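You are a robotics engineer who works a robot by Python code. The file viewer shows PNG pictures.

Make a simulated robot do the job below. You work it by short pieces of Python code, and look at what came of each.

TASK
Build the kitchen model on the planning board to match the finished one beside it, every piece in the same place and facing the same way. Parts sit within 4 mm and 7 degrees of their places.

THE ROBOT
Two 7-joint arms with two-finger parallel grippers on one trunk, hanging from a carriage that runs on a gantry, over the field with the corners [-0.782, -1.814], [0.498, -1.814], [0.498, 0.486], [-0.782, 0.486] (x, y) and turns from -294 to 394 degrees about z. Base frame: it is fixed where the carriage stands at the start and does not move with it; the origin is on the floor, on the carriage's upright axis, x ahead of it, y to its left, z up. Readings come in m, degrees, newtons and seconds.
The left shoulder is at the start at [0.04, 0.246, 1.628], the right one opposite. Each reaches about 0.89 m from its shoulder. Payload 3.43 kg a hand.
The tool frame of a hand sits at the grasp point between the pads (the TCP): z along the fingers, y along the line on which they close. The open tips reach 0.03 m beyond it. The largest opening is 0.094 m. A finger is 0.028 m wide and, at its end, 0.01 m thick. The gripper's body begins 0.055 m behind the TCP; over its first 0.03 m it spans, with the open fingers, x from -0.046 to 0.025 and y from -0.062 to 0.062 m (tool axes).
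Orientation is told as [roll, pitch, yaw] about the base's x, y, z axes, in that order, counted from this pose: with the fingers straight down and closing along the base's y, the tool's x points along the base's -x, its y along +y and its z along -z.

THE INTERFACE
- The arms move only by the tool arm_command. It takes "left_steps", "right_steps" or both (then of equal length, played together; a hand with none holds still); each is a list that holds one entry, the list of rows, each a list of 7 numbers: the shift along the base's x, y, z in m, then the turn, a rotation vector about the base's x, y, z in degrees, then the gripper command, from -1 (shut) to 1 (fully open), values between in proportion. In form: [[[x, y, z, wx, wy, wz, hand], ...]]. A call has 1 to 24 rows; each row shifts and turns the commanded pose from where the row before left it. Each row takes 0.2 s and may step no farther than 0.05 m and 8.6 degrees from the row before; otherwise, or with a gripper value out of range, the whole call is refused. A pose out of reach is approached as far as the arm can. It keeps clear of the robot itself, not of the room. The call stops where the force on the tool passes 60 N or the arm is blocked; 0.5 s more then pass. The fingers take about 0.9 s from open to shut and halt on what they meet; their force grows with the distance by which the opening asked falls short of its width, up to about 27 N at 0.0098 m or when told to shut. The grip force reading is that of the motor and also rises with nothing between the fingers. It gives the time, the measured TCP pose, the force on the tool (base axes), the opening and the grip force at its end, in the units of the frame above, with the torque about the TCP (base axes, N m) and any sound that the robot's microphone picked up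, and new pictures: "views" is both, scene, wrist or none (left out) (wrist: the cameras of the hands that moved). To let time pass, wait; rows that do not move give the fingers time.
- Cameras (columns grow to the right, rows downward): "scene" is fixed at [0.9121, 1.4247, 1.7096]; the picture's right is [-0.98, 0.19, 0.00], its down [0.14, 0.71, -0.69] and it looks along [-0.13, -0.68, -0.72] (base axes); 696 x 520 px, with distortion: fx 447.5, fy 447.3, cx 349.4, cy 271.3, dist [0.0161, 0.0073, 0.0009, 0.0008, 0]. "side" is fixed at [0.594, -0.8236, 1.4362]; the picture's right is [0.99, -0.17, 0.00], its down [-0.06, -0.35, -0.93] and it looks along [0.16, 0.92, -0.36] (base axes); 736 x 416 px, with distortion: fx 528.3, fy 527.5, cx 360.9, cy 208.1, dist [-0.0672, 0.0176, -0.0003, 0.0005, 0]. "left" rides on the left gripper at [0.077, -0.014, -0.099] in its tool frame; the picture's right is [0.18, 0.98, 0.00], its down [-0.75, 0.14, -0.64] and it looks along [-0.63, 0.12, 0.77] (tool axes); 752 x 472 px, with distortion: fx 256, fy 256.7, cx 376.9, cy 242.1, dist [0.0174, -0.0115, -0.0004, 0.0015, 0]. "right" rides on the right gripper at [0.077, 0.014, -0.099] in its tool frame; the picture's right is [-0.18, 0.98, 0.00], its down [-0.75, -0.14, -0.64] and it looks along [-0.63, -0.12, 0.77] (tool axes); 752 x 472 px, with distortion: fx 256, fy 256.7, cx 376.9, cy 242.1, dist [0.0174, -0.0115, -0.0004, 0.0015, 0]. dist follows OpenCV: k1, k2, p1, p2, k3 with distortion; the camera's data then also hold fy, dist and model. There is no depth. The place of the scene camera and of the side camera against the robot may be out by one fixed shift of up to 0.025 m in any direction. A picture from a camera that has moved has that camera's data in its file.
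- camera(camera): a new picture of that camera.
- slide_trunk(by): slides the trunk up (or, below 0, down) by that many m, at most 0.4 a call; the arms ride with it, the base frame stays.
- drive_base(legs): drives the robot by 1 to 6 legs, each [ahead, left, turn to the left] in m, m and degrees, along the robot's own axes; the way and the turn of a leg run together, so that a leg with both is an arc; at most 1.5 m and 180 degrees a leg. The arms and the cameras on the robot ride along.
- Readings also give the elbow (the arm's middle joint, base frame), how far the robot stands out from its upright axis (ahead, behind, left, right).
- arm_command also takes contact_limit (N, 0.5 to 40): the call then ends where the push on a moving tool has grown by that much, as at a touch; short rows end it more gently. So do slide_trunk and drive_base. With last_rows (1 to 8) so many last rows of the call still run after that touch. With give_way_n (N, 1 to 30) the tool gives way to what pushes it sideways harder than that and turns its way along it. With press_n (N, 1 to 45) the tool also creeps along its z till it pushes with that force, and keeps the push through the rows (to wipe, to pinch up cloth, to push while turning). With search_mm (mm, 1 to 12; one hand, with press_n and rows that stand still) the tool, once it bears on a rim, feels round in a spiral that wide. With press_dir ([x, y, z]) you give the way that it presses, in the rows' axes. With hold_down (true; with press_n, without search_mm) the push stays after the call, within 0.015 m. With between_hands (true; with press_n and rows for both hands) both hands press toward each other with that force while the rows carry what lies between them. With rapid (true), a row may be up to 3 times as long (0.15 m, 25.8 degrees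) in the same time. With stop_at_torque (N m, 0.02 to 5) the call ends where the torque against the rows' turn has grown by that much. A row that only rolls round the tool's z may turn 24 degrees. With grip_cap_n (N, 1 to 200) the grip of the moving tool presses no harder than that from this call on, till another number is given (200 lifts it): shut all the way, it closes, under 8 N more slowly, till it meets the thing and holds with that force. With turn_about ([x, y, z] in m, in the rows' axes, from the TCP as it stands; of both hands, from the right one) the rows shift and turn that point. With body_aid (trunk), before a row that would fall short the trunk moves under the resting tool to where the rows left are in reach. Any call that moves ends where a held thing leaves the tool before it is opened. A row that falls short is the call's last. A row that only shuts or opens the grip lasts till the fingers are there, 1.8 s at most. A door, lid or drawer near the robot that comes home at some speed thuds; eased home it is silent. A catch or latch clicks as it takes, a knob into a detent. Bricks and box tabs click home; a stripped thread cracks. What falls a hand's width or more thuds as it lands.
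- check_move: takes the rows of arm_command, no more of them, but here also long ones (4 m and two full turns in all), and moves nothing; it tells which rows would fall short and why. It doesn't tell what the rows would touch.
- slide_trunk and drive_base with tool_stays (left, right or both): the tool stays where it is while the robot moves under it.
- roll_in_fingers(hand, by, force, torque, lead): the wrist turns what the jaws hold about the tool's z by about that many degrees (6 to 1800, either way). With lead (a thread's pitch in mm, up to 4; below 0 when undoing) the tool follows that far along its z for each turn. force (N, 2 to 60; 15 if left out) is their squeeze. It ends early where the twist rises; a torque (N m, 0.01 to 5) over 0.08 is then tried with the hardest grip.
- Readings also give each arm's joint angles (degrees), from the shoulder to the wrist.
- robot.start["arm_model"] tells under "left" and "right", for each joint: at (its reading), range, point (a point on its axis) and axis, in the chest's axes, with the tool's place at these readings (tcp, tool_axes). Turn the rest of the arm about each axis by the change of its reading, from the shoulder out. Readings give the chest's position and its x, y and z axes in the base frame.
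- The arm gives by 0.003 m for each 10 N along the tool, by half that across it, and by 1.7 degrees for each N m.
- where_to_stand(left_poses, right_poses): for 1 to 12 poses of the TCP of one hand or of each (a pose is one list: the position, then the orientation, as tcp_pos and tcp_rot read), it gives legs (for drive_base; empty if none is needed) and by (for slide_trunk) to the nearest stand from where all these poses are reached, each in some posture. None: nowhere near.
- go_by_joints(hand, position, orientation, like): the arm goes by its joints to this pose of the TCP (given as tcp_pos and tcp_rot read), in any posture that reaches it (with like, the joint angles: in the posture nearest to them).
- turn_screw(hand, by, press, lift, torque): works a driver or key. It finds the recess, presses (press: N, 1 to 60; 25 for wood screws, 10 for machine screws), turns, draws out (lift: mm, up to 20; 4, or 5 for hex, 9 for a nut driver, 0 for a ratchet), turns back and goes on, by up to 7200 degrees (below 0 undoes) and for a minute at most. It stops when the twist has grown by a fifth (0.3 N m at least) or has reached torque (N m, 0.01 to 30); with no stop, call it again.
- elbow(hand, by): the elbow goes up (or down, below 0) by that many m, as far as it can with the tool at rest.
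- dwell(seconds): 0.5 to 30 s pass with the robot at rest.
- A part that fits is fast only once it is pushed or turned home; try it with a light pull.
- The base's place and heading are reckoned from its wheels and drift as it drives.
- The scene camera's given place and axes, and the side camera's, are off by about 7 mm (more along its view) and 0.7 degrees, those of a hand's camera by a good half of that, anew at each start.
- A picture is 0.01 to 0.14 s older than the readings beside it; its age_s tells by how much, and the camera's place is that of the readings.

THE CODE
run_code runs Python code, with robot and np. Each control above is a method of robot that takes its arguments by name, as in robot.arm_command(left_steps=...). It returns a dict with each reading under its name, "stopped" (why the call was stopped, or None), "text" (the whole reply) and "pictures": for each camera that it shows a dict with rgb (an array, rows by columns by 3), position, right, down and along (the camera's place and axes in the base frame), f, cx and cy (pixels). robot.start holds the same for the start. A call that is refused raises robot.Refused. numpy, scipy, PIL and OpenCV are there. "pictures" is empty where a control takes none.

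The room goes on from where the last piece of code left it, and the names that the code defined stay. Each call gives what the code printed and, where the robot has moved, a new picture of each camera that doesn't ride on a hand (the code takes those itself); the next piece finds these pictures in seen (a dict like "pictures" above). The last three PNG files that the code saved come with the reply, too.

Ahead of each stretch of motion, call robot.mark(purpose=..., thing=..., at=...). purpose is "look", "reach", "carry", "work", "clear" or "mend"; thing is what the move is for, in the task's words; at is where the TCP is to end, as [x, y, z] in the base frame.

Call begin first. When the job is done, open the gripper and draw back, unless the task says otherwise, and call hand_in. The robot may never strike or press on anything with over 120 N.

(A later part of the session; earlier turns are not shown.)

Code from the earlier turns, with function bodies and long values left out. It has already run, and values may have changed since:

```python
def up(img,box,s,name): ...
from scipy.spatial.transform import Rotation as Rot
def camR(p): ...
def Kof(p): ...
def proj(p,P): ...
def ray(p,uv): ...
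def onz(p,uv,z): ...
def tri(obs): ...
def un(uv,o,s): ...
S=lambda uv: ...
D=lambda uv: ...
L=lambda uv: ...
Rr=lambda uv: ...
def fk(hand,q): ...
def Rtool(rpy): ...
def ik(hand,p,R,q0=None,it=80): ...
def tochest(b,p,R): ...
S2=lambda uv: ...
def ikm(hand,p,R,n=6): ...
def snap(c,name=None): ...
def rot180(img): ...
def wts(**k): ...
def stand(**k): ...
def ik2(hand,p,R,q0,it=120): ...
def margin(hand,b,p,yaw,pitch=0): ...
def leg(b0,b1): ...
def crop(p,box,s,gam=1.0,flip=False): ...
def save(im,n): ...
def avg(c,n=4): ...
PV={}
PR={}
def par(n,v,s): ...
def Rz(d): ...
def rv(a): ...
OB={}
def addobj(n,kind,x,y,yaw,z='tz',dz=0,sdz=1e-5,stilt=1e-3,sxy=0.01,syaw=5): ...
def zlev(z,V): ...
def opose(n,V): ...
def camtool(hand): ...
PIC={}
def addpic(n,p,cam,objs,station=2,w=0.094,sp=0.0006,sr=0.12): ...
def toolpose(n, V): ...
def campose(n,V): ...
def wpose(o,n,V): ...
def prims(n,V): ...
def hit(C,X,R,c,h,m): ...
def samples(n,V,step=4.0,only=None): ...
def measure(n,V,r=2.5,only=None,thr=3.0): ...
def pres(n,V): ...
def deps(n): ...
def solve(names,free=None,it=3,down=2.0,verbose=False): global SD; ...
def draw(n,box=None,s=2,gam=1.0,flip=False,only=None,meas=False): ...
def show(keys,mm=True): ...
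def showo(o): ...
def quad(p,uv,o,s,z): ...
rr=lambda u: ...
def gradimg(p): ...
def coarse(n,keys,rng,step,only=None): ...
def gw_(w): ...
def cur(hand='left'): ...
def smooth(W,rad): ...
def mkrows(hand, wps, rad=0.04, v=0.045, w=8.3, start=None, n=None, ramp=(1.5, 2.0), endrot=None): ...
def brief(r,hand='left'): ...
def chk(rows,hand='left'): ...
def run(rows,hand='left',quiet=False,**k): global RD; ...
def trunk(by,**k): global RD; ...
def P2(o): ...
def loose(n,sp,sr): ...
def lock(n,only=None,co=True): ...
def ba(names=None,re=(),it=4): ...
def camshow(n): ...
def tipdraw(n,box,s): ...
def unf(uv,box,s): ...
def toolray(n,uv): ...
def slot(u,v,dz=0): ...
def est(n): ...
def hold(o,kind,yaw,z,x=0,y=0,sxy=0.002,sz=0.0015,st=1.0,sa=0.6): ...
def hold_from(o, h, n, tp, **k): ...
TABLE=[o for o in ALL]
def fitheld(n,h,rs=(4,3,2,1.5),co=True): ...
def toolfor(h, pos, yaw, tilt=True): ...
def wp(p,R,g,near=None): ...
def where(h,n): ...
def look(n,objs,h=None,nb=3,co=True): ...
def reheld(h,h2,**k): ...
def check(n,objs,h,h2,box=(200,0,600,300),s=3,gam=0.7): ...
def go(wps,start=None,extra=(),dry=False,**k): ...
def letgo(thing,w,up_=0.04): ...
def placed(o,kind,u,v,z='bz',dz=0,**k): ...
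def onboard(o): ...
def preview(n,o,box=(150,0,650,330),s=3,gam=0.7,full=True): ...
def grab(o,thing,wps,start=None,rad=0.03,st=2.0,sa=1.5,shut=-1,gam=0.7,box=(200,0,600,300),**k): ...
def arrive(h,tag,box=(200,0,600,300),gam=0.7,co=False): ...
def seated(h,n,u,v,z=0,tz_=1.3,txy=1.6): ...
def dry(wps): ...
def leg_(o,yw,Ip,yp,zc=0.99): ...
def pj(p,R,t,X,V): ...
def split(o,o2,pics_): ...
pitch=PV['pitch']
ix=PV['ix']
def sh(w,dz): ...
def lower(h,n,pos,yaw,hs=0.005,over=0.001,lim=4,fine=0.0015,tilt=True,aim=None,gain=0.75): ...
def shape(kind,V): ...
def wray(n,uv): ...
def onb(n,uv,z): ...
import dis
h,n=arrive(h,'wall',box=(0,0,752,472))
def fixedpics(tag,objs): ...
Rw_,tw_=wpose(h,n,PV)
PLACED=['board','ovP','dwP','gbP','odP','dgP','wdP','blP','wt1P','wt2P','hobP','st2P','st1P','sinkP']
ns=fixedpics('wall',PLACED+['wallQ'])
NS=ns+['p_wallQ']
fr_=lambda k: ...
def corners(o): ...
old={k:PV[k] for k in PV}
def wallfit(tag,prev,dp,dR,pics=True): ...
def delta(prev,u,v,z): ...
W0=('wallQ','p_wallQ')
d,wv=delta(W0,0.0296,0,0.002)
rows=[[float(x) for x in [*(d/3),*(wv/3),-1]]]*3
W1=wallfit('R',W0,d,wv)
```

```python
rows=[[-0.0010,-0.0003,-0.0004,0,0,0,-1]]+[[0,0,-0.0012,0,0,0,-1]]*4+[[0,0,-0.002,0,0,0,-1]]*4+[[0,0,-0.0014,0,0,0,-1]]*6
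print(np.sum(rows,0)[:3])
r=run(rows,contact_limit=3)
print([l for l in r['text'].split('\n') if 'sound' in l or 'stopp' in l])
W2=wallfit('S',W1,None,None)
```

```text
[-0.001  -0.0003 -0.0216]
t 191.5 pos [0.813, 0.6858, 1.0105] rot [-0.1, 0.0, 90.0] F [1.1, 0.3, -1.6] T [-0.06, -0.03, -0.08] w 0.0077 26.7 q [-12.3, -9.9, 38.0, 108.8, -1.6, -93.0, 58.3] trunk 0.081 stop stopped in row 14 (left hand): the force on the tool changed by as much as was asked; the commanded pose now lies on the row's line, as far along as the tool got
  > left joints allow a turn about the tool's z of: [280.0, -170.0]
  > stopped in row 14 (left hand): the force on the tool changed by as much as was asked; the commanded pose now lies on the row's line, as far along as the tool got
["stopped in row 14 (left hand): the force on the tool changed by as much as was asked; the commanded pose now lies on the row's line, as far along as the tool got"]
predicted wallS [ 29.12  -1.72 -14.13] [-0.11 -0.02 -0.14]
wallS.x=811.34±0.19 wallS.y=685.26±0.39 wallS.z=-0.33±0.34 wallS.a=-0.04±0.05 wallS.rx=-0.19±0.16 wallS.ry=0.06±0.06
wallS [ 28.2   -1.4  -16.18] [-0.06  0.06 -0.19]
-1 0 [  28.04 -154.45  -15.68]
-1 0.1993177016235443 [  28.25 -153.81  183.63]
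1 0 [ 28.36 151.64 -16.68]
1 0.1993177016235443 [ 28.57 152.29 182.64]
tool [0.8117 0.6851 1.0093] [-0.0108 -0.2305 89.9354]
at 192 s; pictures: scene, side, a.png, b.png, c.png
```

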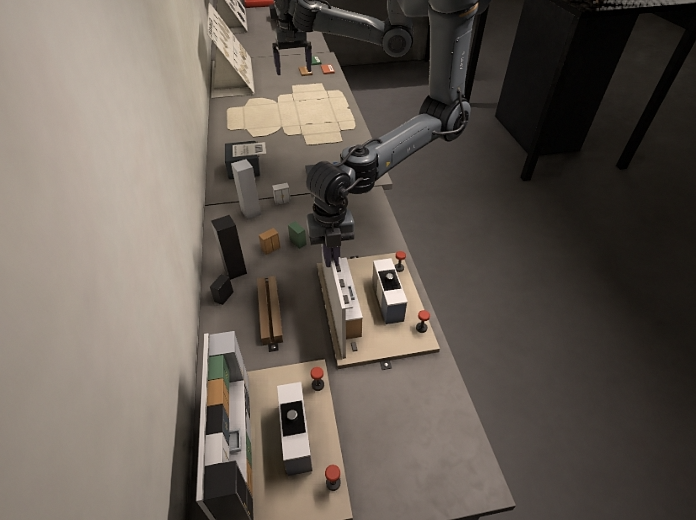

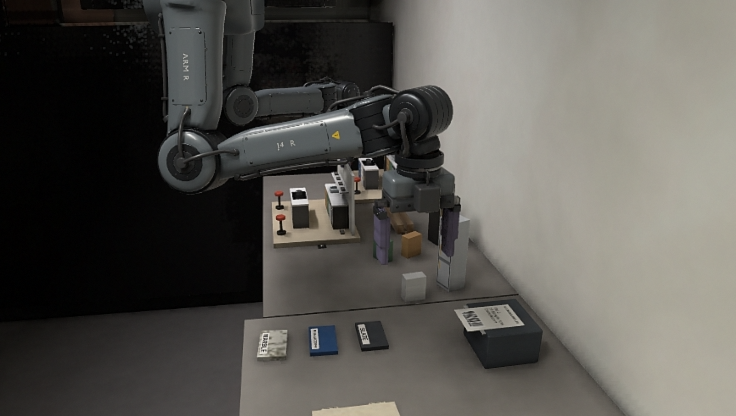

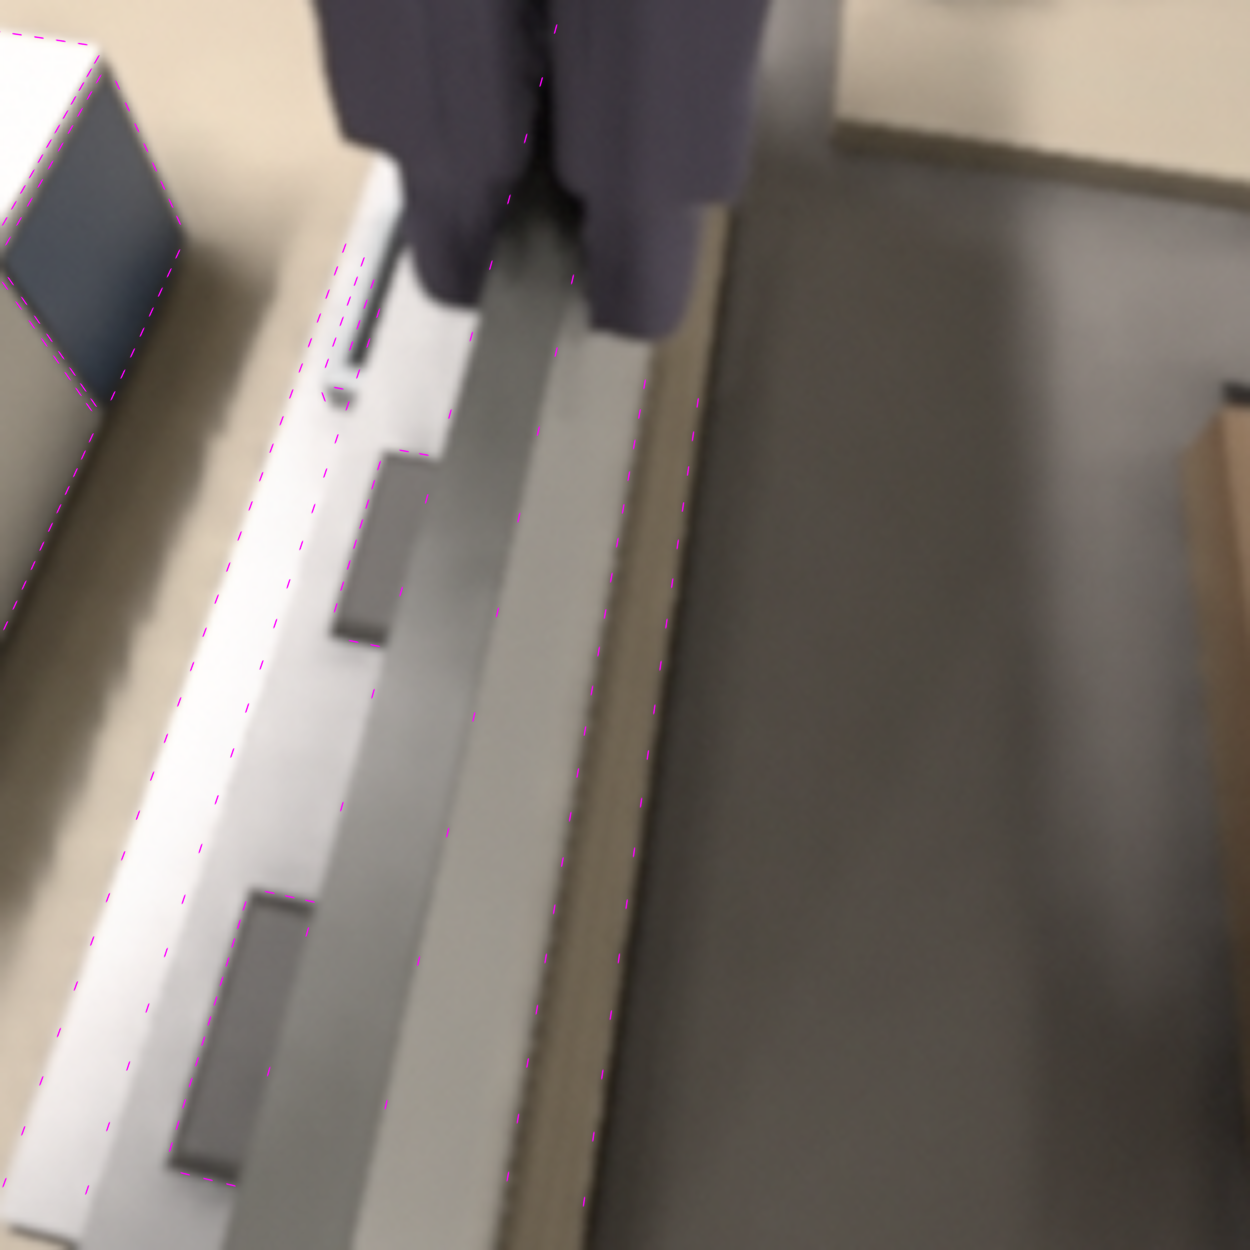

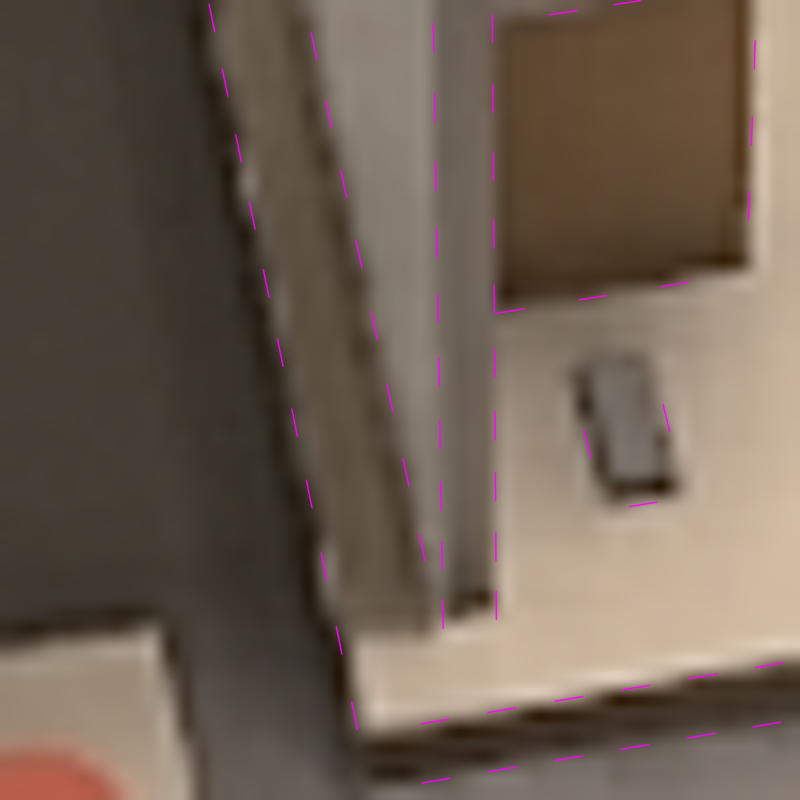

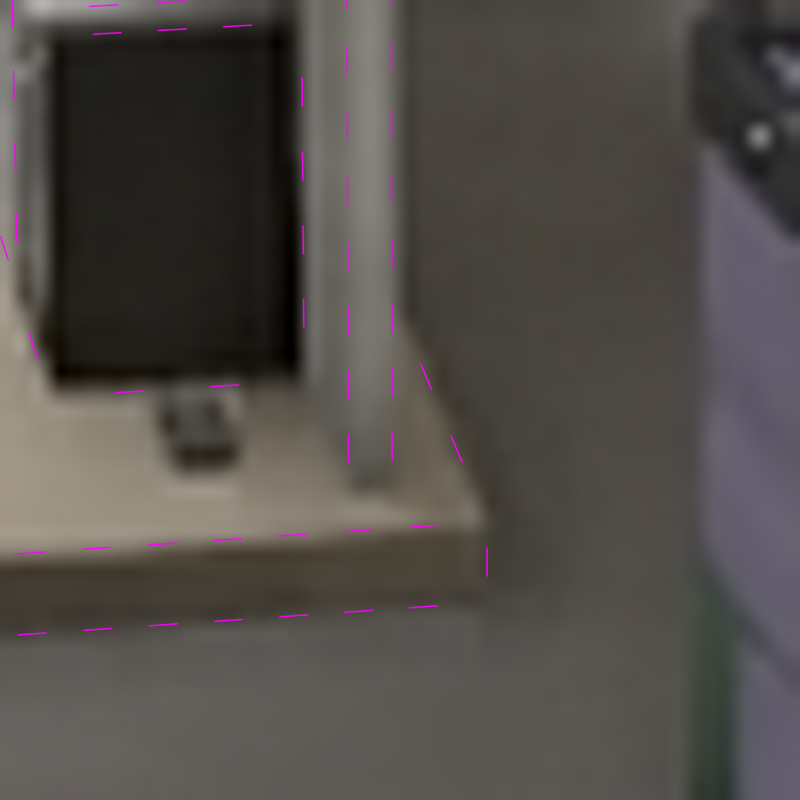

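```python
for o in('gw','ow','ww','bw','fr','pa'): showo(o)
HC=PV['HC']; tz=PV['tz']; zg=tz+HC+0.011; zs=slot(0,0,0.1157)[2]+HC+0.011; print(zg,zs)
def tgt(k): return slot(0.012,k*pitch,0)[:2]
for dz in(0,-0.04,-0.08):
    print('trunk',0.081+dz)
    gx,gy=PV['gw.x'],PV['gw.y']; tx_,ty_=tgt(-1.5)
    w_=[[0.812,0.686,1.045,90],[0.83,0.50,1.045,50],[gx,gy,zg+0.05,29.4],[gx,gy,zg,29.4],[gx,gy,zg+0.05,29.4],[0.77,0.47,zs+0.02,5],[0.775,ty_,zs+0.01,0],[tx_-0.004,ty_,zs+0.007,0],[tx_-0.004,ty_,zs,0],[tx_-0.004,ty_,zs+0.035,0]]
    dry(sh(w_,dz))
```

```text
gw.x=871.30 gw.y=401.97 gw.a=28.95
ow.x=953.31 ow.y=415.75 ow.a=-63.01
ww.x=898.74 ww.y=190.27 ww.a=-82.83
bw.x=1090.26 bw.y=579.35 bw.a=144.85
fr.x=1003.68 fr.y=232.61 fr.a=21.22
pa.x=1057.66 pa.y=489.58 pa.a=109.19
0.8711397020753341 1.0026926128554972
trunk 0.081
10 every row is in reach
trunk 0.041
10 every row is in reach
trunk 0.0010000000000000009
10 every row is in reach
at 192 s; pictures: scene, side
```

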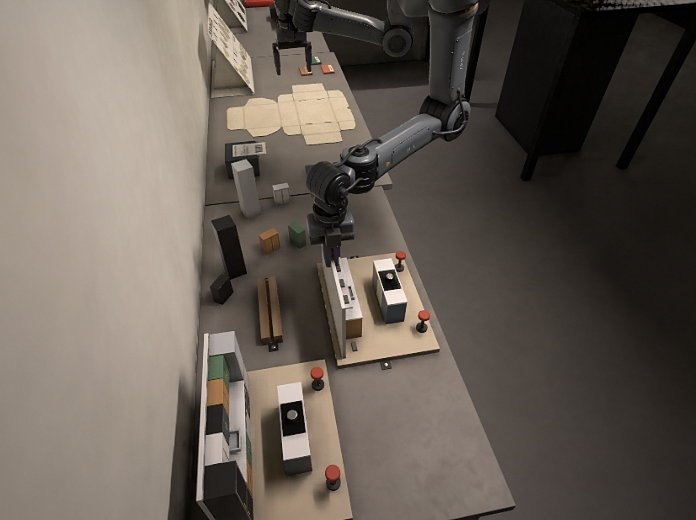

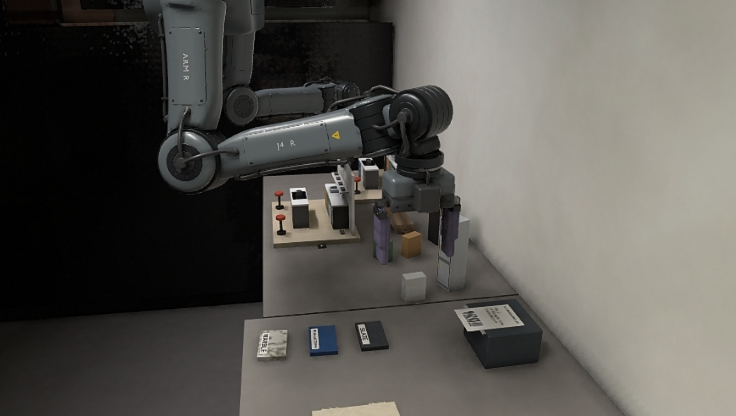

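```python
def pickxy(o,off):
    a=np.radians(PV[o+'.a']); return np.array([PV[o+'.x']-off*np.cos(a),PV[o+'.y']-off*np.sin(a)])
for dz in(-0.04,-0.06,-0.08):
    print('== trunk',round(0.081+dz,3))
    for o,k in(('gw',-1.5),('ow',-.5),('ww',1.5)):
        a=PV[o+'.a']; gx,gy=pickxy(o,0.0045); tx_,ty_=tgt(k)
        w_=[[0.812,0.686,1.045,90],[0.83,0.50,1.045,(90+a)/2],[gx,gy,zg+0.05,a],[gx,gy,zg,a]]
        w2=[[gx,gy,zg+0.07,a],[0.77,0.47,zs+0.025,a/3],[0.765,ty_,zs+0.02,0],[tx_-0.004,ty_,zs+0.02,0],[tx_-0.004,ty_,zs+0.05,0]]
        print(o,end=' '); dry(sh(w_+w2,dz))
print(dis.dis(chk))
```

```text
== trunk 0.041
gw 9 every row is in reach
ow 9 left hand would fall short: row 9 (row 9: the arm would meet the robot's body; short by 0.016 m and 0.0 degrees; another posture of the arm reaches the last pose; with body_aid the robot looks for a place from which the rows are in reach)
ww 9 left hand would fall short: row 4 (row 4: the arm would meet the robot's body; short by 0.02 m and 0.0 degrees; another posture of the arm reaches the last pose; with body_aid the robot looks for a place from which the rows are in reach)
== trunk 0.021
gw 9 every row is in reach
ow 9 every row is in reach
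ww 9 left hand would fall short: row 4, 5 (row 4: the arm would meet the robot's body; short by 0.04 m and 0.0 degrees; another posture of the arm reaches the last pose; with body_aid the robot looks for a place from which the rows are in reach)
== trunk 0.001
gw 9 every row is in reach
ow 9 every row is in reach
ww 9 left hand would fall short: row 3, 4, 5 (row 3: the arm would meet the robot's body; short by 0.009 m and 2.0 degrees; another posture of the arm reaches the last pose; with body_aid the robot looks for a place from which the rows are in reach)
  36            RESUME                   0

  37            LOAD_GLOBAL              1 (len + NULL)
                LOAD_FAST                0 (rows)
                CALL                     1
                LOAD_CONST               1 (24)
                COMPARE_OP             148 (bool(>))
                POP_JUMP_IF_FALSE      244 (to L9)

  38            LOAD_GLOBAL              3 (int + NULL)
                LOAD_GLOBAL              4 (np)
                LOAD_ATTR                7 (ceil + NULL|self)
                LOAD_GLOBAL              1 (len + NULL)
                LOAD_FAST                0 (rows)
                CALL                     1
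                LOAD_CONST               1 (24)
                BINARY_OP               11 (/)
                CALL                     1
                CALL                     1
                STORE_FAST               2 (k)
                BUILD_LIST               0
                STORE_FAST               3 (m)

  39            LOAD_GLOBAL              9 (range + NULL)
                LOAD_CONST               2 (0)
                LOAD_GLOBAL              1 (len + NULL)
                LOAD_FAST                0 (rows)
                CALL                     1
                LOAD_FAST                2 (k)
                CALL                     3
                GET_ITER
        L1:     FOR_ITER               172 (to L8)
                STORE_FAST               4 (i)

  40            LOAD_GLOBAL              4 (np)
                LOAD_ATTR               11 (array + NULL|self)
                LOAD_FAST_LOAD_FAST      4 (rows, i)
                LOAD_FAST_LOAD_FAST     66 (i, k)
                BINARY_OP                0 (+)
                BINARY_SLICE
                CALL                     1
                STORE_FAST               5 (g)
                LOAD_GLOBAL             12 (Rot)
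                LOAD_ATTR               15 (identity + NULL|self)
                CALL                     0
                STORE_FAST               6 (R)

  41            LOAD_FAST                5 (g)
                GET_ITER
        L2:     FOR_ITER                29 (to L3)
                STORE_FAST               7 (x)
                LOAD_GLOBAL             12 (Rot)
                LOAD_ATTR               17 (from_rotvec + NULL|self)
                LOAD_FAST                7 (x)
                LOAD_CONST               3 (3)
                LOAD_CONST               4 (6)
                BINARY_SLICE
                LOAD_CONST               5 (True)
                LOAD_CONST               6 (('degrees',))
                CALL_KW                  2
                LOAD_FAST                6 (R)
                BINARY_OP                5 (*)
                STORE_FAST               6 (R)
                JUMP_BACKWARD           31 (to L2)
        L3:     END_FOR
                POP_TOP

  42            LOAD_FAST                3 (m)
                LOAD_ATTR               19 (append + NULL|self)
                BUILD_LIST               0
                LOAD_FAST                5 (g)
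                LOAD_CONST               0 (None)
                LOAD_CONST               0 (None)
                BUILD_SLICE              2
                LOAD_CONST               0 (None)
                LOAD_CONST               3 (3)
                BUILD_SLICE              2
                BUILD_TUPLE              2
                BINARY_SUBSCR
                LOAD_ATTR               21 (sum + NULL|self)
                LOAD_CONST               2 (0)
                CALL                     1
                LIST_EXTEND              1
                LOAD_FAST                6 (R)
                LOAD_ATTR               23 (as_rotvec + NULL|self)
                LOAD_CONST               5 (True)
                LOAD_CONST               6 (('degrees',))
                CALL_KW                  1
                LIST_EXTEND              1
                LOAD_FAST                5 (g)
                LOAD_CONST               7 ((-1, 6))
                BINARY_SUBSCR
                LIST_APPEND              1
                GET_ITER
                LOAD_FAST_AND_CLEAR      7 (x)
                SWAP                     2
        L4:     BUILD_LIST               0
                SWAP                     2
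                GET_ITER
        L5:     FOR_ITER                14 (to L6)
                STORE_FAST               7 (x)
                LOAD_GLOBAL             25 (float + NULL)
                LOAD_FAST                7 (x)
                CALL                     1
                LIST_APPEND              2
                JUMP_BACKWARD           16 (to L5)
        L6:     END_FOR
                POP_TOP
        L7:     SWAP                     2
                STORE_FAST               7 (x)
                CALL                     1
                POP_TOP
                JUMP_BACKWARD          174 (to L1)

  39    L8:     END_FOR
                POP_TOP

  43            LOAD_FAST                3 (m)
                STORE_FAST               0 (rows)

  44    L9:     LOAD_GLOBAL             26 (robot)
                LOAD_ATTR               28 (check_move)
                PUSH_NULL
                LOAD_CONST               9 (())
                BUILD_MAP                0
                LOAD_FAST                1 (hand)
                LOAD_CONST               8 ('_steps')
                BINARY_OP                0 (+)
                LOAD_FAST                0 (rows)
                BUILD_LIST               1
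                BUILD_MAP                1
                DICT_MERGE               1
                CALL_FUNCTION_EX         1
                RETURN_VALUE

  --   L10:     SWAP                     2
                POP_TOP

  42            SWAP                     2
                STORE_FAST               7 (x)
                RERAISE                  0
ExceptionTable:
  L4 to L7 -> L10 [5]
None
at 192 s; pictures: scene, side
```

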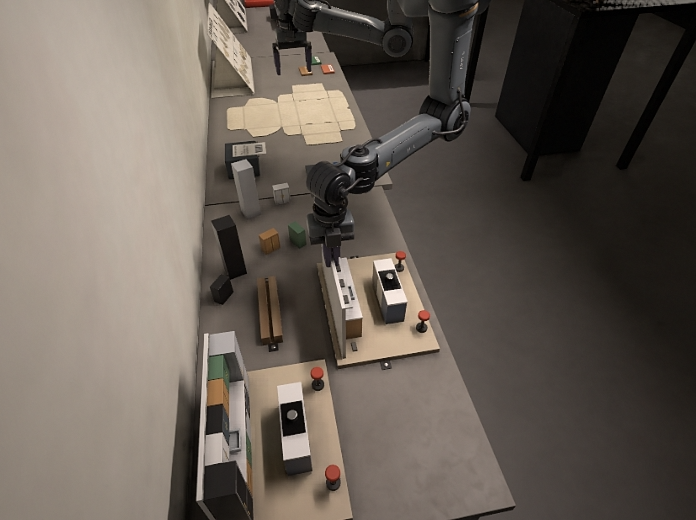

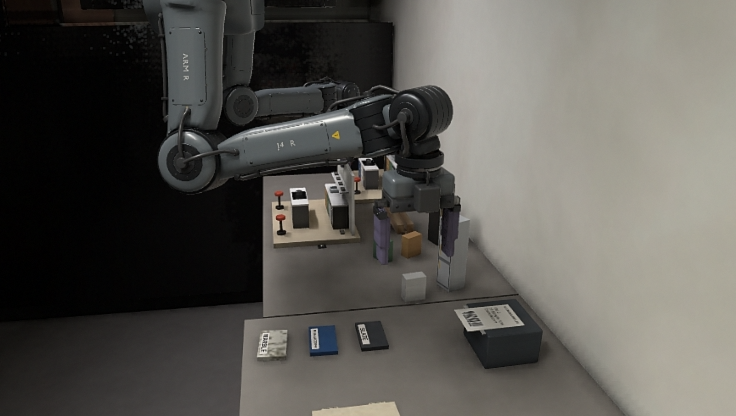

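```python
robot.mark(purpose='clear',thing='wall',at=[0.812,0.686,1.075])
r=run([[0,0,0,0,0,0,gw_(0.034)]])
trunk(0.066)
a=PV['gw.a']; gx,gy=pickxy('gw',0.0045)
robot.mark(purpose='reach',thing='green wall cabinet',at=[float(gx),float(gy),float(zg)])
gop=gw_(0.070)
r=go([[0.835,0.50,1.045,52,gop],[gx-0.003,gy+0.012,zg+0.085,a,gop],[gx,gy,zg+0.032,a,gop]],rad=0.04)
# the wall as placed
addobj('wallP','wall',*slot(0.0288,-0.0005,0)[:2],0,z='tz',dz=-0.0008,sdz=0.001,stilt=0.7,sxy=0.001,syaw=0.3)
TABLE.append('wallP')
n='a_gw'; look(n,TABLE); 
save(draw(n,box=(0,0,752,472),s=2,flip=True,gam=0.7),'a.png')
```

```text
t 192.5 pos [0.813, 0.6858, 1.0105] rot [-0.1, 0.0, 90.0] F [0.8, -0.1, 0.0] T [-0.02, 0.0, 0.01] w 0.0336 0.0 q [-12.3, -10.0, 38.1, 108.8, -1.6, -93.0, 58.3] trunk 0.081 stop None
  > left_mean force: [-0.02, 0.04, -0.74]
  > right_mean force: [-0.11, -0.23, 0.03]
  > left joints allow a turn about the tool's z of: [280.0, -170.0]
t 193.9 pos [0.8114, 0.686, 1.0756] rot [-0.1, 0.0, 90.0] F [0.5, 0.8, 0.5] T [0.01, 0.0, -0.01] w 0.0336 0.0 q [-12.3, -9.9, 38.1, 108.7, -1.6, -92.9, 58.3] trunk 0.015 stop None
t 196.5 pos [0.8677, 0.3985, 0.9039] rot [0.3, -0.1, 28.9] F [0.4, 0.4, -0.1] T [0.01, 0.0, 0.0] w 0.0696 0.1 q [-1.2, 3.7, -19.3, 67.6, -6.9, -65.3, 60.4] trunk 0.015 stop None
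  > left joints allow a turn about the tool's z of: [360.0, -70.0]
at 196 s; pictures: scene, side, a.png
```

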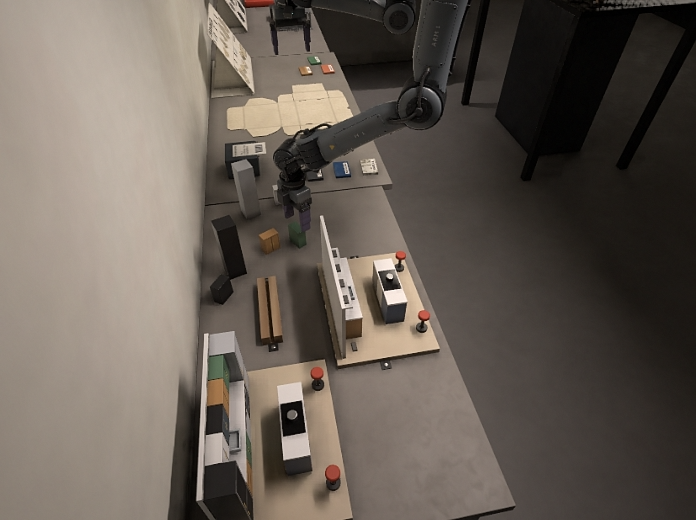

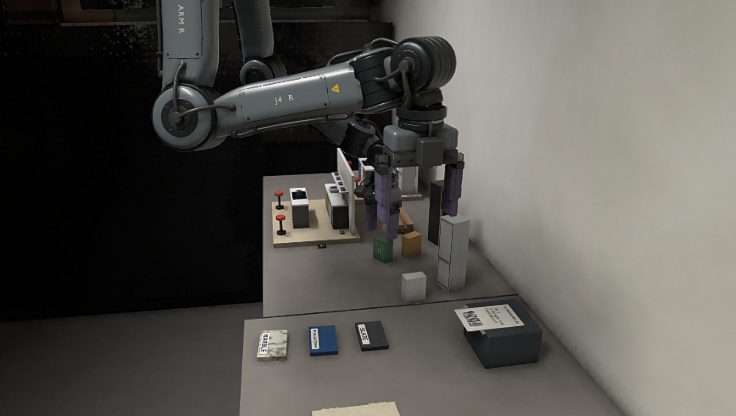

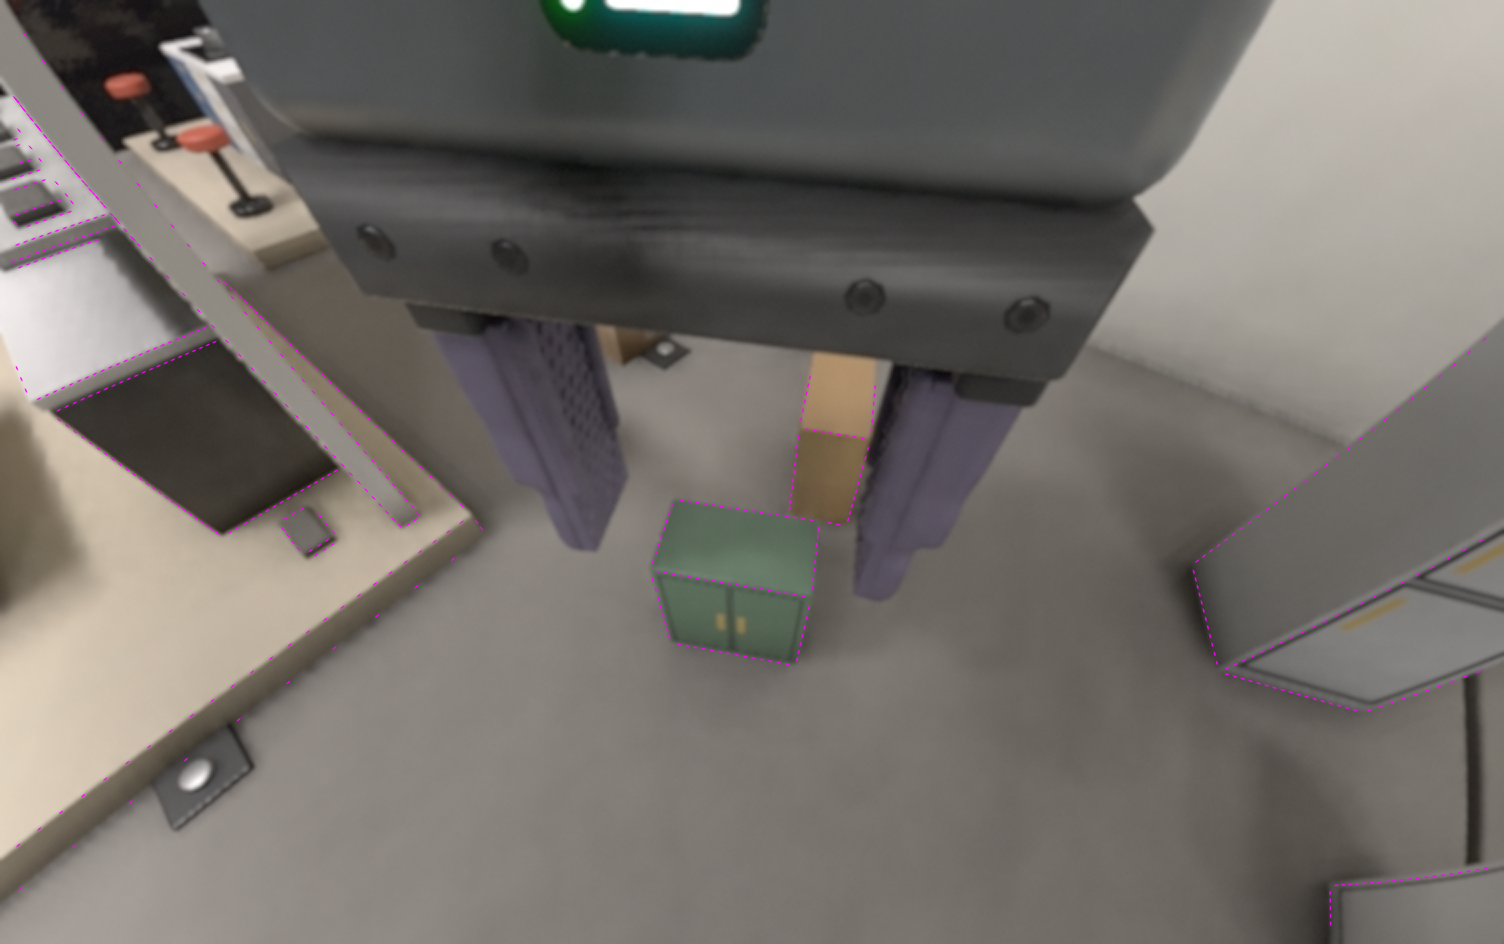

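```python
ns=fixedpics('gw',PLACED+['wallP'])
for r_ in(2,1.5):
    for nn in ns+[n]: measure(nn,PV,r_,thr=2.0)
    solve(ns+[n],free=lambda k:k.split('.')[0] in['wallP',n],down=1.5)
showo('wallP'); onboard('wallP'); corners('wallP')
old=dict(PV)
for r_ in(2,1.5):
    measure(n,PV,r_); solve([n],free=lambda k:k.split('.')[0] in['gw'],down=1.5)
showo('gw'); print(est(n)[0],est(n)[1].as_euler('xyz',degrees=True))
a=PV['gw.a']; gx,gy=pickxy('gw',0.0048)
h,n=grab('gw','green wall cabinet',[[gx,gy,zg+0.012,a,gop],[gx,gy,zg+0.0005,a,gop]],start=est(n),rad=0.01)
```

```text
wallP.x=811.57±0.13 wallP.y=686.15±0.47 wallP.z=-0.71±0.15 wallP.a=-0.01±0.02 wallP.rx=0.21±0.08 wallP.ry=0.15±0.06
wallP [ 28.43  -0.51 -16.56] [-0.03  0.15  0.21]
-1 0 [  28.34 -153.56  -17.11]
-1 0.1993177016235443 [  28.85 -154.28  182.2 ]
1 0 [ 28.52 152.53 -16.01]
1 0.1993177016235443 [ 29.03 151.81 183.3 ]
gw.x=871.38±0.07 gw.y=402.04±0.10 gw.a=29.39±0.28
[0.867  0.4    0.9037] [ 0.4039 -0.0326 28.9977]
t 198.6 pos [0.8684, 0.4, 0.8719] rot [-0.3, -0.2, 29.5] F [0.8, -0.3, 0.2] T [0.04, -0.02, 0.0] w 0.0488 26.8 q [2.2, 2.3, -19.5, 57.5, -5.8, -58.3, 59.7] trunk 0.015 stop None
  > left joints allow a turn about the tool's z of: [360.0, -70.0]
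gwH13.x=4.51±0.18 gwH13.y=-0.25±0.24 gwH13.z=-70.14±0.34 gwH13.a=0.08±0.33 gwH13.rx=0.33±0.38 gwH13.ry=-1.19±0.16
at 199 s; pictures: scene, side, b.png
```

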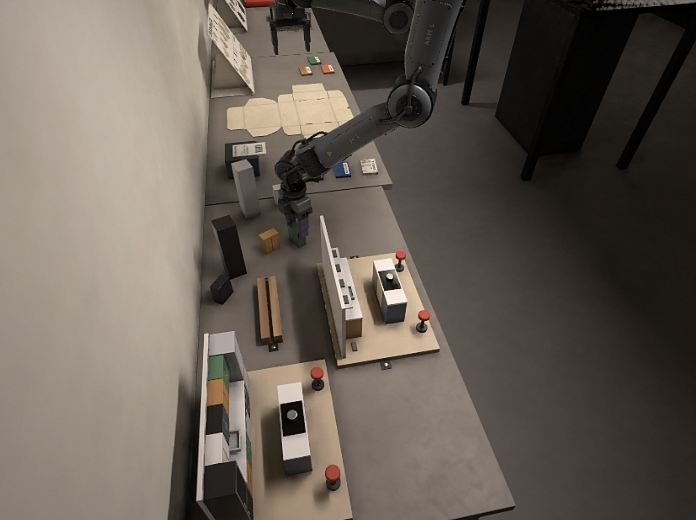

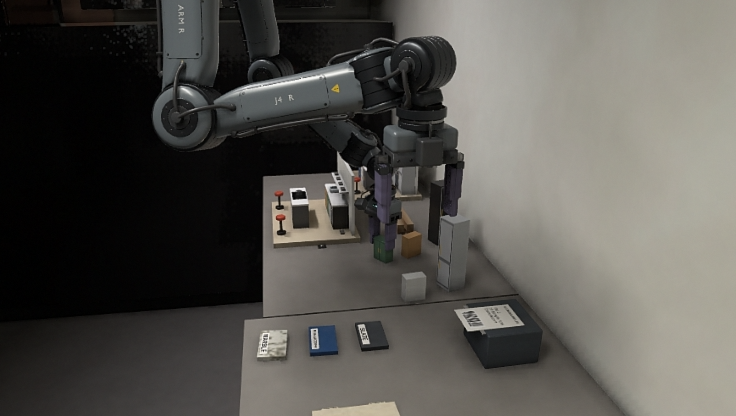

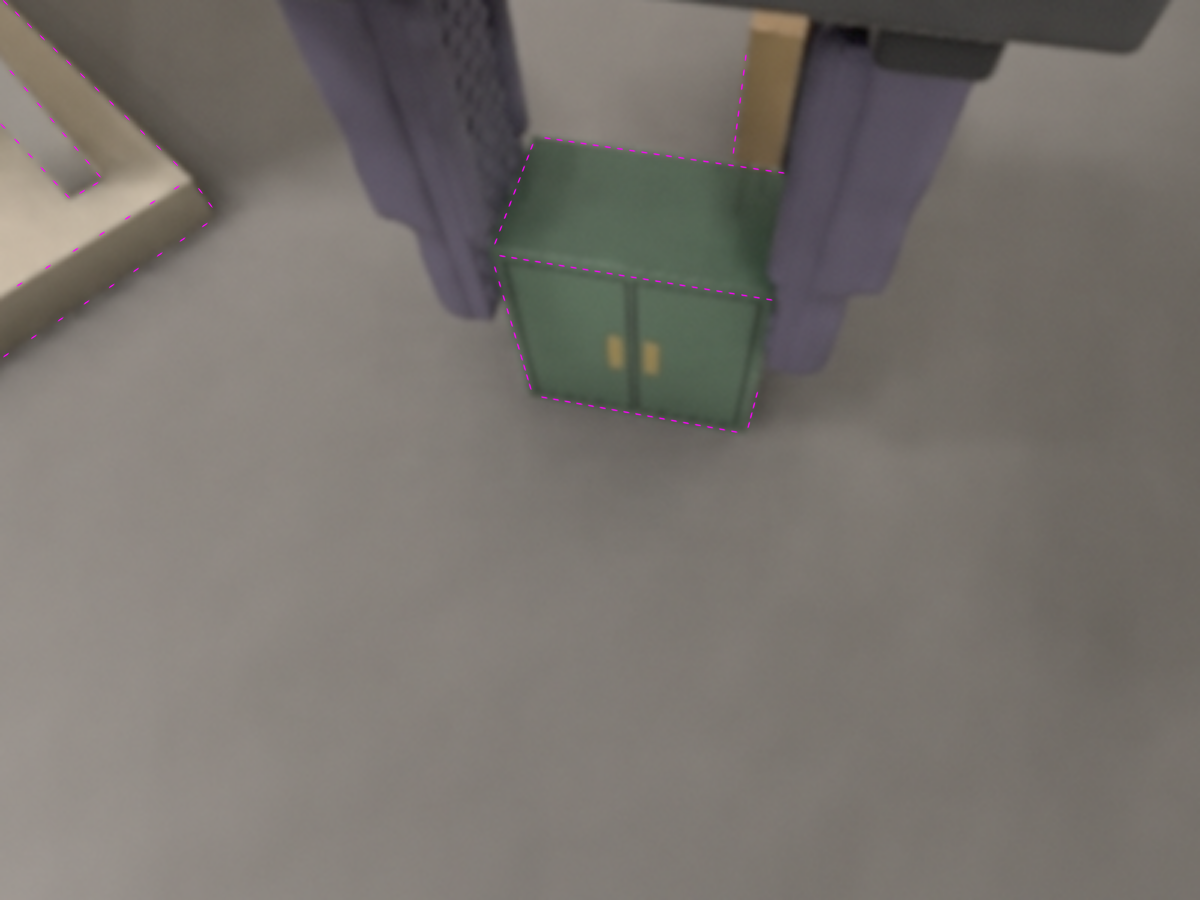

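```python
def boxpts(c,hs,m=4):
    g_=[np.linspace(-1,1,m)]*3; P=np.array(np.meshgrid(*g_)).reshape(3,-1).T; P=P[np.abs(P).max(1)==1]
    return np.array(c)+P*np.array(hs)
DIM={'cab':(0.027,0.0497,0.0595),'tall':(0.0481,0.0495,0.1773)}
def obst():
    O={}
    for o in TABLE:
        k=OB[o]['kind']; Rm,t=opose(o,PV)
        if k in DIM:
            d_=np.array(DIM[k]); O[o]=(Rm,t+Rm@[0,0,d_[2]/2],d_/2)
        elif k=='wall':
            O[o]=(Rm,t+Rm@[0,0,PV['wh']/2],np.array([.004,.153,PV['wh']/2]))
            O['shelf']=(Rm,t+Rm@[-.004-.01375,0,PV['fz']-0.0017],np.array([.01375,.1005,0.0017]))
            O['studs']=(Rm,t+Rm@[-.0175,0,PV['fz']+0.00175],np.array([.007,.089,0.00175]))
    I=np.eye(3)
    O['row']=(I,slot(0,0,0.0385),np.array([.0252,.1016,.0385])); O['tap']=(I,slot(0.005,0.0255,0.095),np.array([.02,.02,.018]))
    O['isl']=(I,slot(ix,0,0.047),np.array([.025,.076,.047])); O['room']=(I,np.array([1.255,0.6,1.2]),np.array([.1,2,.6]))
    O['ref']=(I,np.array([1.063,1.002,0.91]),np.array([.03,.155,.093]))
    O['board']=(I,slot(-0.0767,0,-0.008),np.array([.1235,.171,.008]))
    return O
def handpts(wd,h=None):
    P={}
    P['tips']=np.vstack([boxpts([0,s*(wd/2+.005),-.0205],[.014,.005,.0095],5) for s in(-1,1)])
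    P['fing']=np.vstack([boxpts([0,s*(wd/2+.009),.022],[.014,.011,.033],5) for s in(-1,1)])
    P['body']=boxpts([0.0105,0,.105],[.036,.064,.05],9); P['cam']=boxpts([-.077,0,.11],[.025,.035,.03],5)
    if h:
        d_=np.array(DIM[OB[h]['kind']]); P['held']=boxpts([PV[h+'.x'],PV[h+'.y'],PV[h+'.z']+d_[2]/2],d_/2,7)
    return P
def clear(wps,start,wd,h=None,skip=(),lim=0.02,dz=0,**k):
    out=mkrows('left',wps,start=start,**k); rows=out[0] if isinstance(out,tuple) else out
    p,Rr_=start if start is not None else cur(); p=p+[0,0,dz]; O=obst(); P=handpts(wd,h); best={}
    for i,rw in enumerate(rows):
        for f_ in range(4):
            p=p+np.array(rw[:3])/4; Rr_=Rot.from_rotvec(np.array(rw[3:6])/4,degrees=True)*Rr_
            for pn,X in P.items():
                Xw=Rr_.apply(X)+p
                for on,(Rm,c,hs) in O.items():
                    if on in skip: continue
                    q=np.abs((Xw-c)@Rm)-hs; dd=(np.linalg.norm(np.maximum(q,0),axis=1)+np.minimum(q.max(1),0)).min()
                    if dd<best.get((pn,on),(9,))[0]: best[(pn,on)]=(dd,i)
    print(len(rows),'rows;',', '.join(f'{a}-{b} {v[0]*1000:.1f}@{v[1]}' for (a,b),v in sorted(best.items(),key=lambda x:x[1]) if v[0]<lim))
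def level(h,n,s=0.2):
    """the piece still stands on the table: take tilt and height from that"""
    pt,Rt=est(n); up_=Rt.inv().apply([0,0,1])
    PR[h+'.ry']=(np.degrees(up_[0]),s); PV[h+'.ry']=PR[h+'.ry'][0]
    zz=PV['tz']-pt[2]; PR[h+'.z']=(zz,0.0003); PV[h+'.z']=zz
    fitheld(n,h,rs=(1.5,1.2),co=False)
level(h,n,0.05)
save(draw(n,box=(250,100,500,260),s=5,flip=True,gam=0.6),'a.png')
Rw_,tw_=opose('wallP',PV); print('shelf top',(tw_[2]+PV['fz']-slot(0,0,0)[2])*1000)
def cabpos(k,dz=0,du=0):
    Rw_,tw_=opose('wallP',PV); return tw_+Rw_@np.array([-0.0178+du,k*pitch,PV['fz']+dz])
p1,R1=toolfor(h,cabpos(-1.5,0.008,-0.004),0); print(p1,R1.as_euler('xyz',degrees=True))
p0_,R0_=est(n)
w_=[[p0_[0],p0_[1],p0_[2]+0.06,a,-1],[0.772,0.465,p1[2]+0.012,6,-1],wp([0.772,p1[1]-0.005,p1[2]+0.008],R1,-1,0),wp(p1,R1,-1,0)]
clear(w_,est(n),0.049,h,rad=0.04); go(w_,start=est(n),rad=0.04,dry=True)
```

```text
gwH13.x=4.73±0.15 gwH13.y=-0.13±0.23 gwH13.z=-71.37±0.20 gwH13.a=-0.03±0.38 gwH13.rx=-0.18±0.39 gwH13.ry=-0.00±0.05
shelf top 115.9973820865634
[0.7854 0.6089 1.0117] [0.1759 0.0046 0.027 ]
10 rows; held-wallP 4.3@9, held-studs 4.5@9, held-shelf 8.0@9, tips-wallP 8.6@9, fing-wallP 8.8@9
10 every row is in reach
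at 199 s; pictures: scene, side, a.png
```

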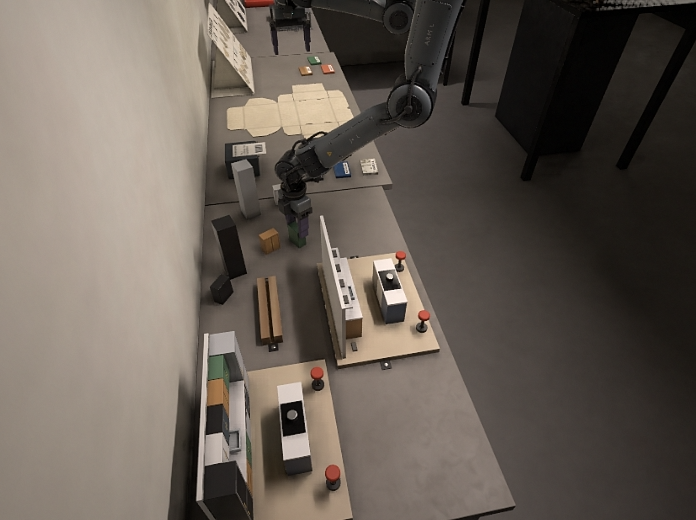

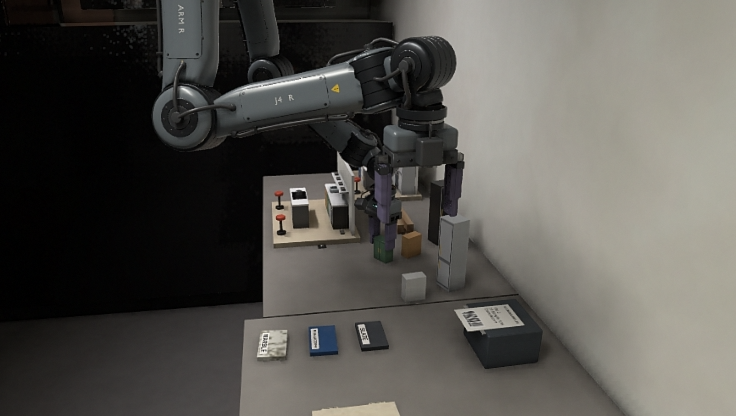

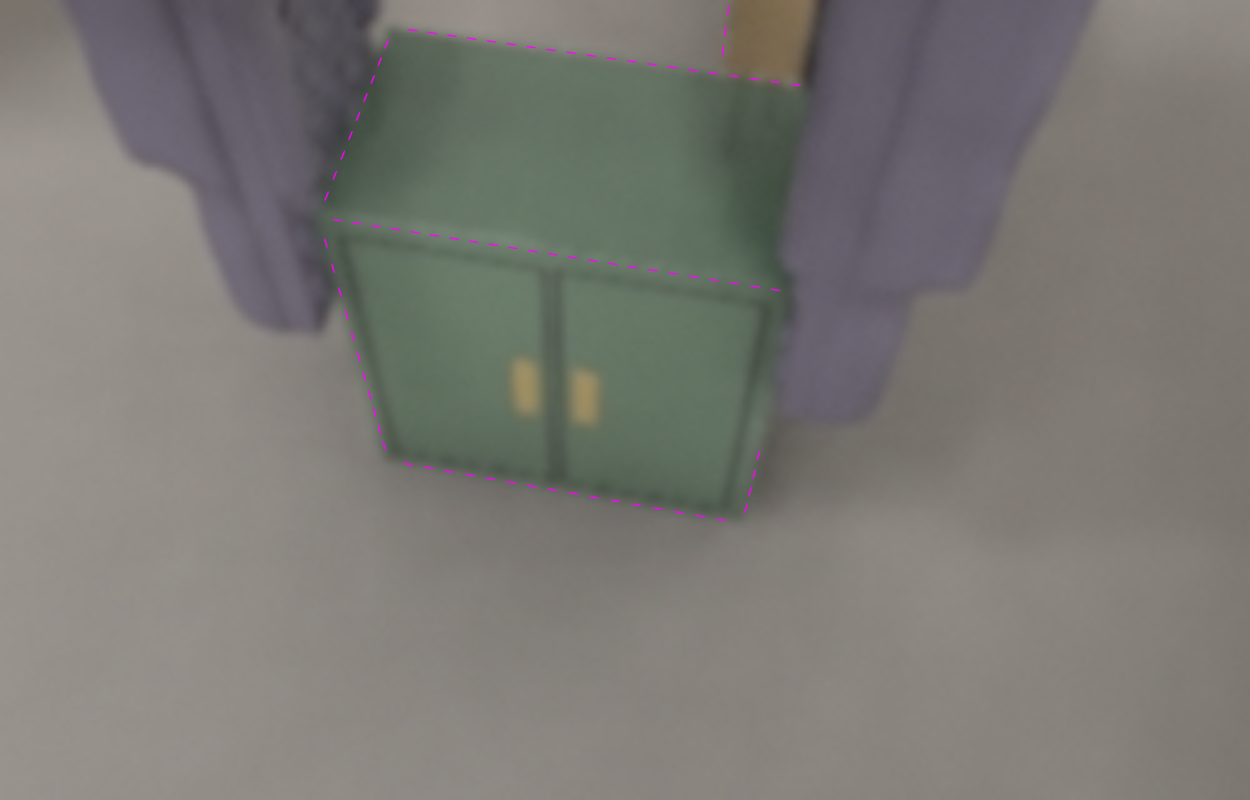

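```python
w_=[[p0_[0],p0_[1],p0_[2]+0.055,a,-1],[0.766,0.455,p1[2]+0.008,6,-1],wp([0.770,p1[1]-0.005,p1[2]+0.006],R1,-1,0),wp(p1,R1,-1,0)]
robot.mark(purpose='carry',thing='green wall cabinet',at=[float(x) for x in toolfor(h,cabpos(-1.5),0)[0]])
r=go(w_,start=est(n),rad=0.035,v=0.04)
h0=h
h,n=arrive(h,'gw',box=(0,0,752,472))
save(draw(n,box=(180,0,600,330),s=3,flip=True,gam=0.8),'b.png')
```

```text
t 201.2 pos [0.7859, 0.6096, 1.0104] rot [0.2, 0.2, 0.0] F [-0.6, 0.3, -1.1] T [-0.01, 0.02, -0.01] w 0.0488 27.0 q [-21.4, 0.0, 26.4, 101.3, -49.6, -77.9, 30.0] trunk 0.015 stop None
  > left joints allow a turn about the tool's z of: [280.0, -130.0]
gwH13p.x=4.85±0.13 gwH13p.y=0.14±0.20 gwH13p.z=-70.56±0.19 gwH13p.a=-0.79±0.28 gwH13p.rx=-0.90±0.28 gwH13p.ry=0.04±0.05
piece on board [  7.1715 -76.8455 123.9109] [-0.7716  0.3481 -0.3922]
at 201 s; pictures: scene, side, b.png
```

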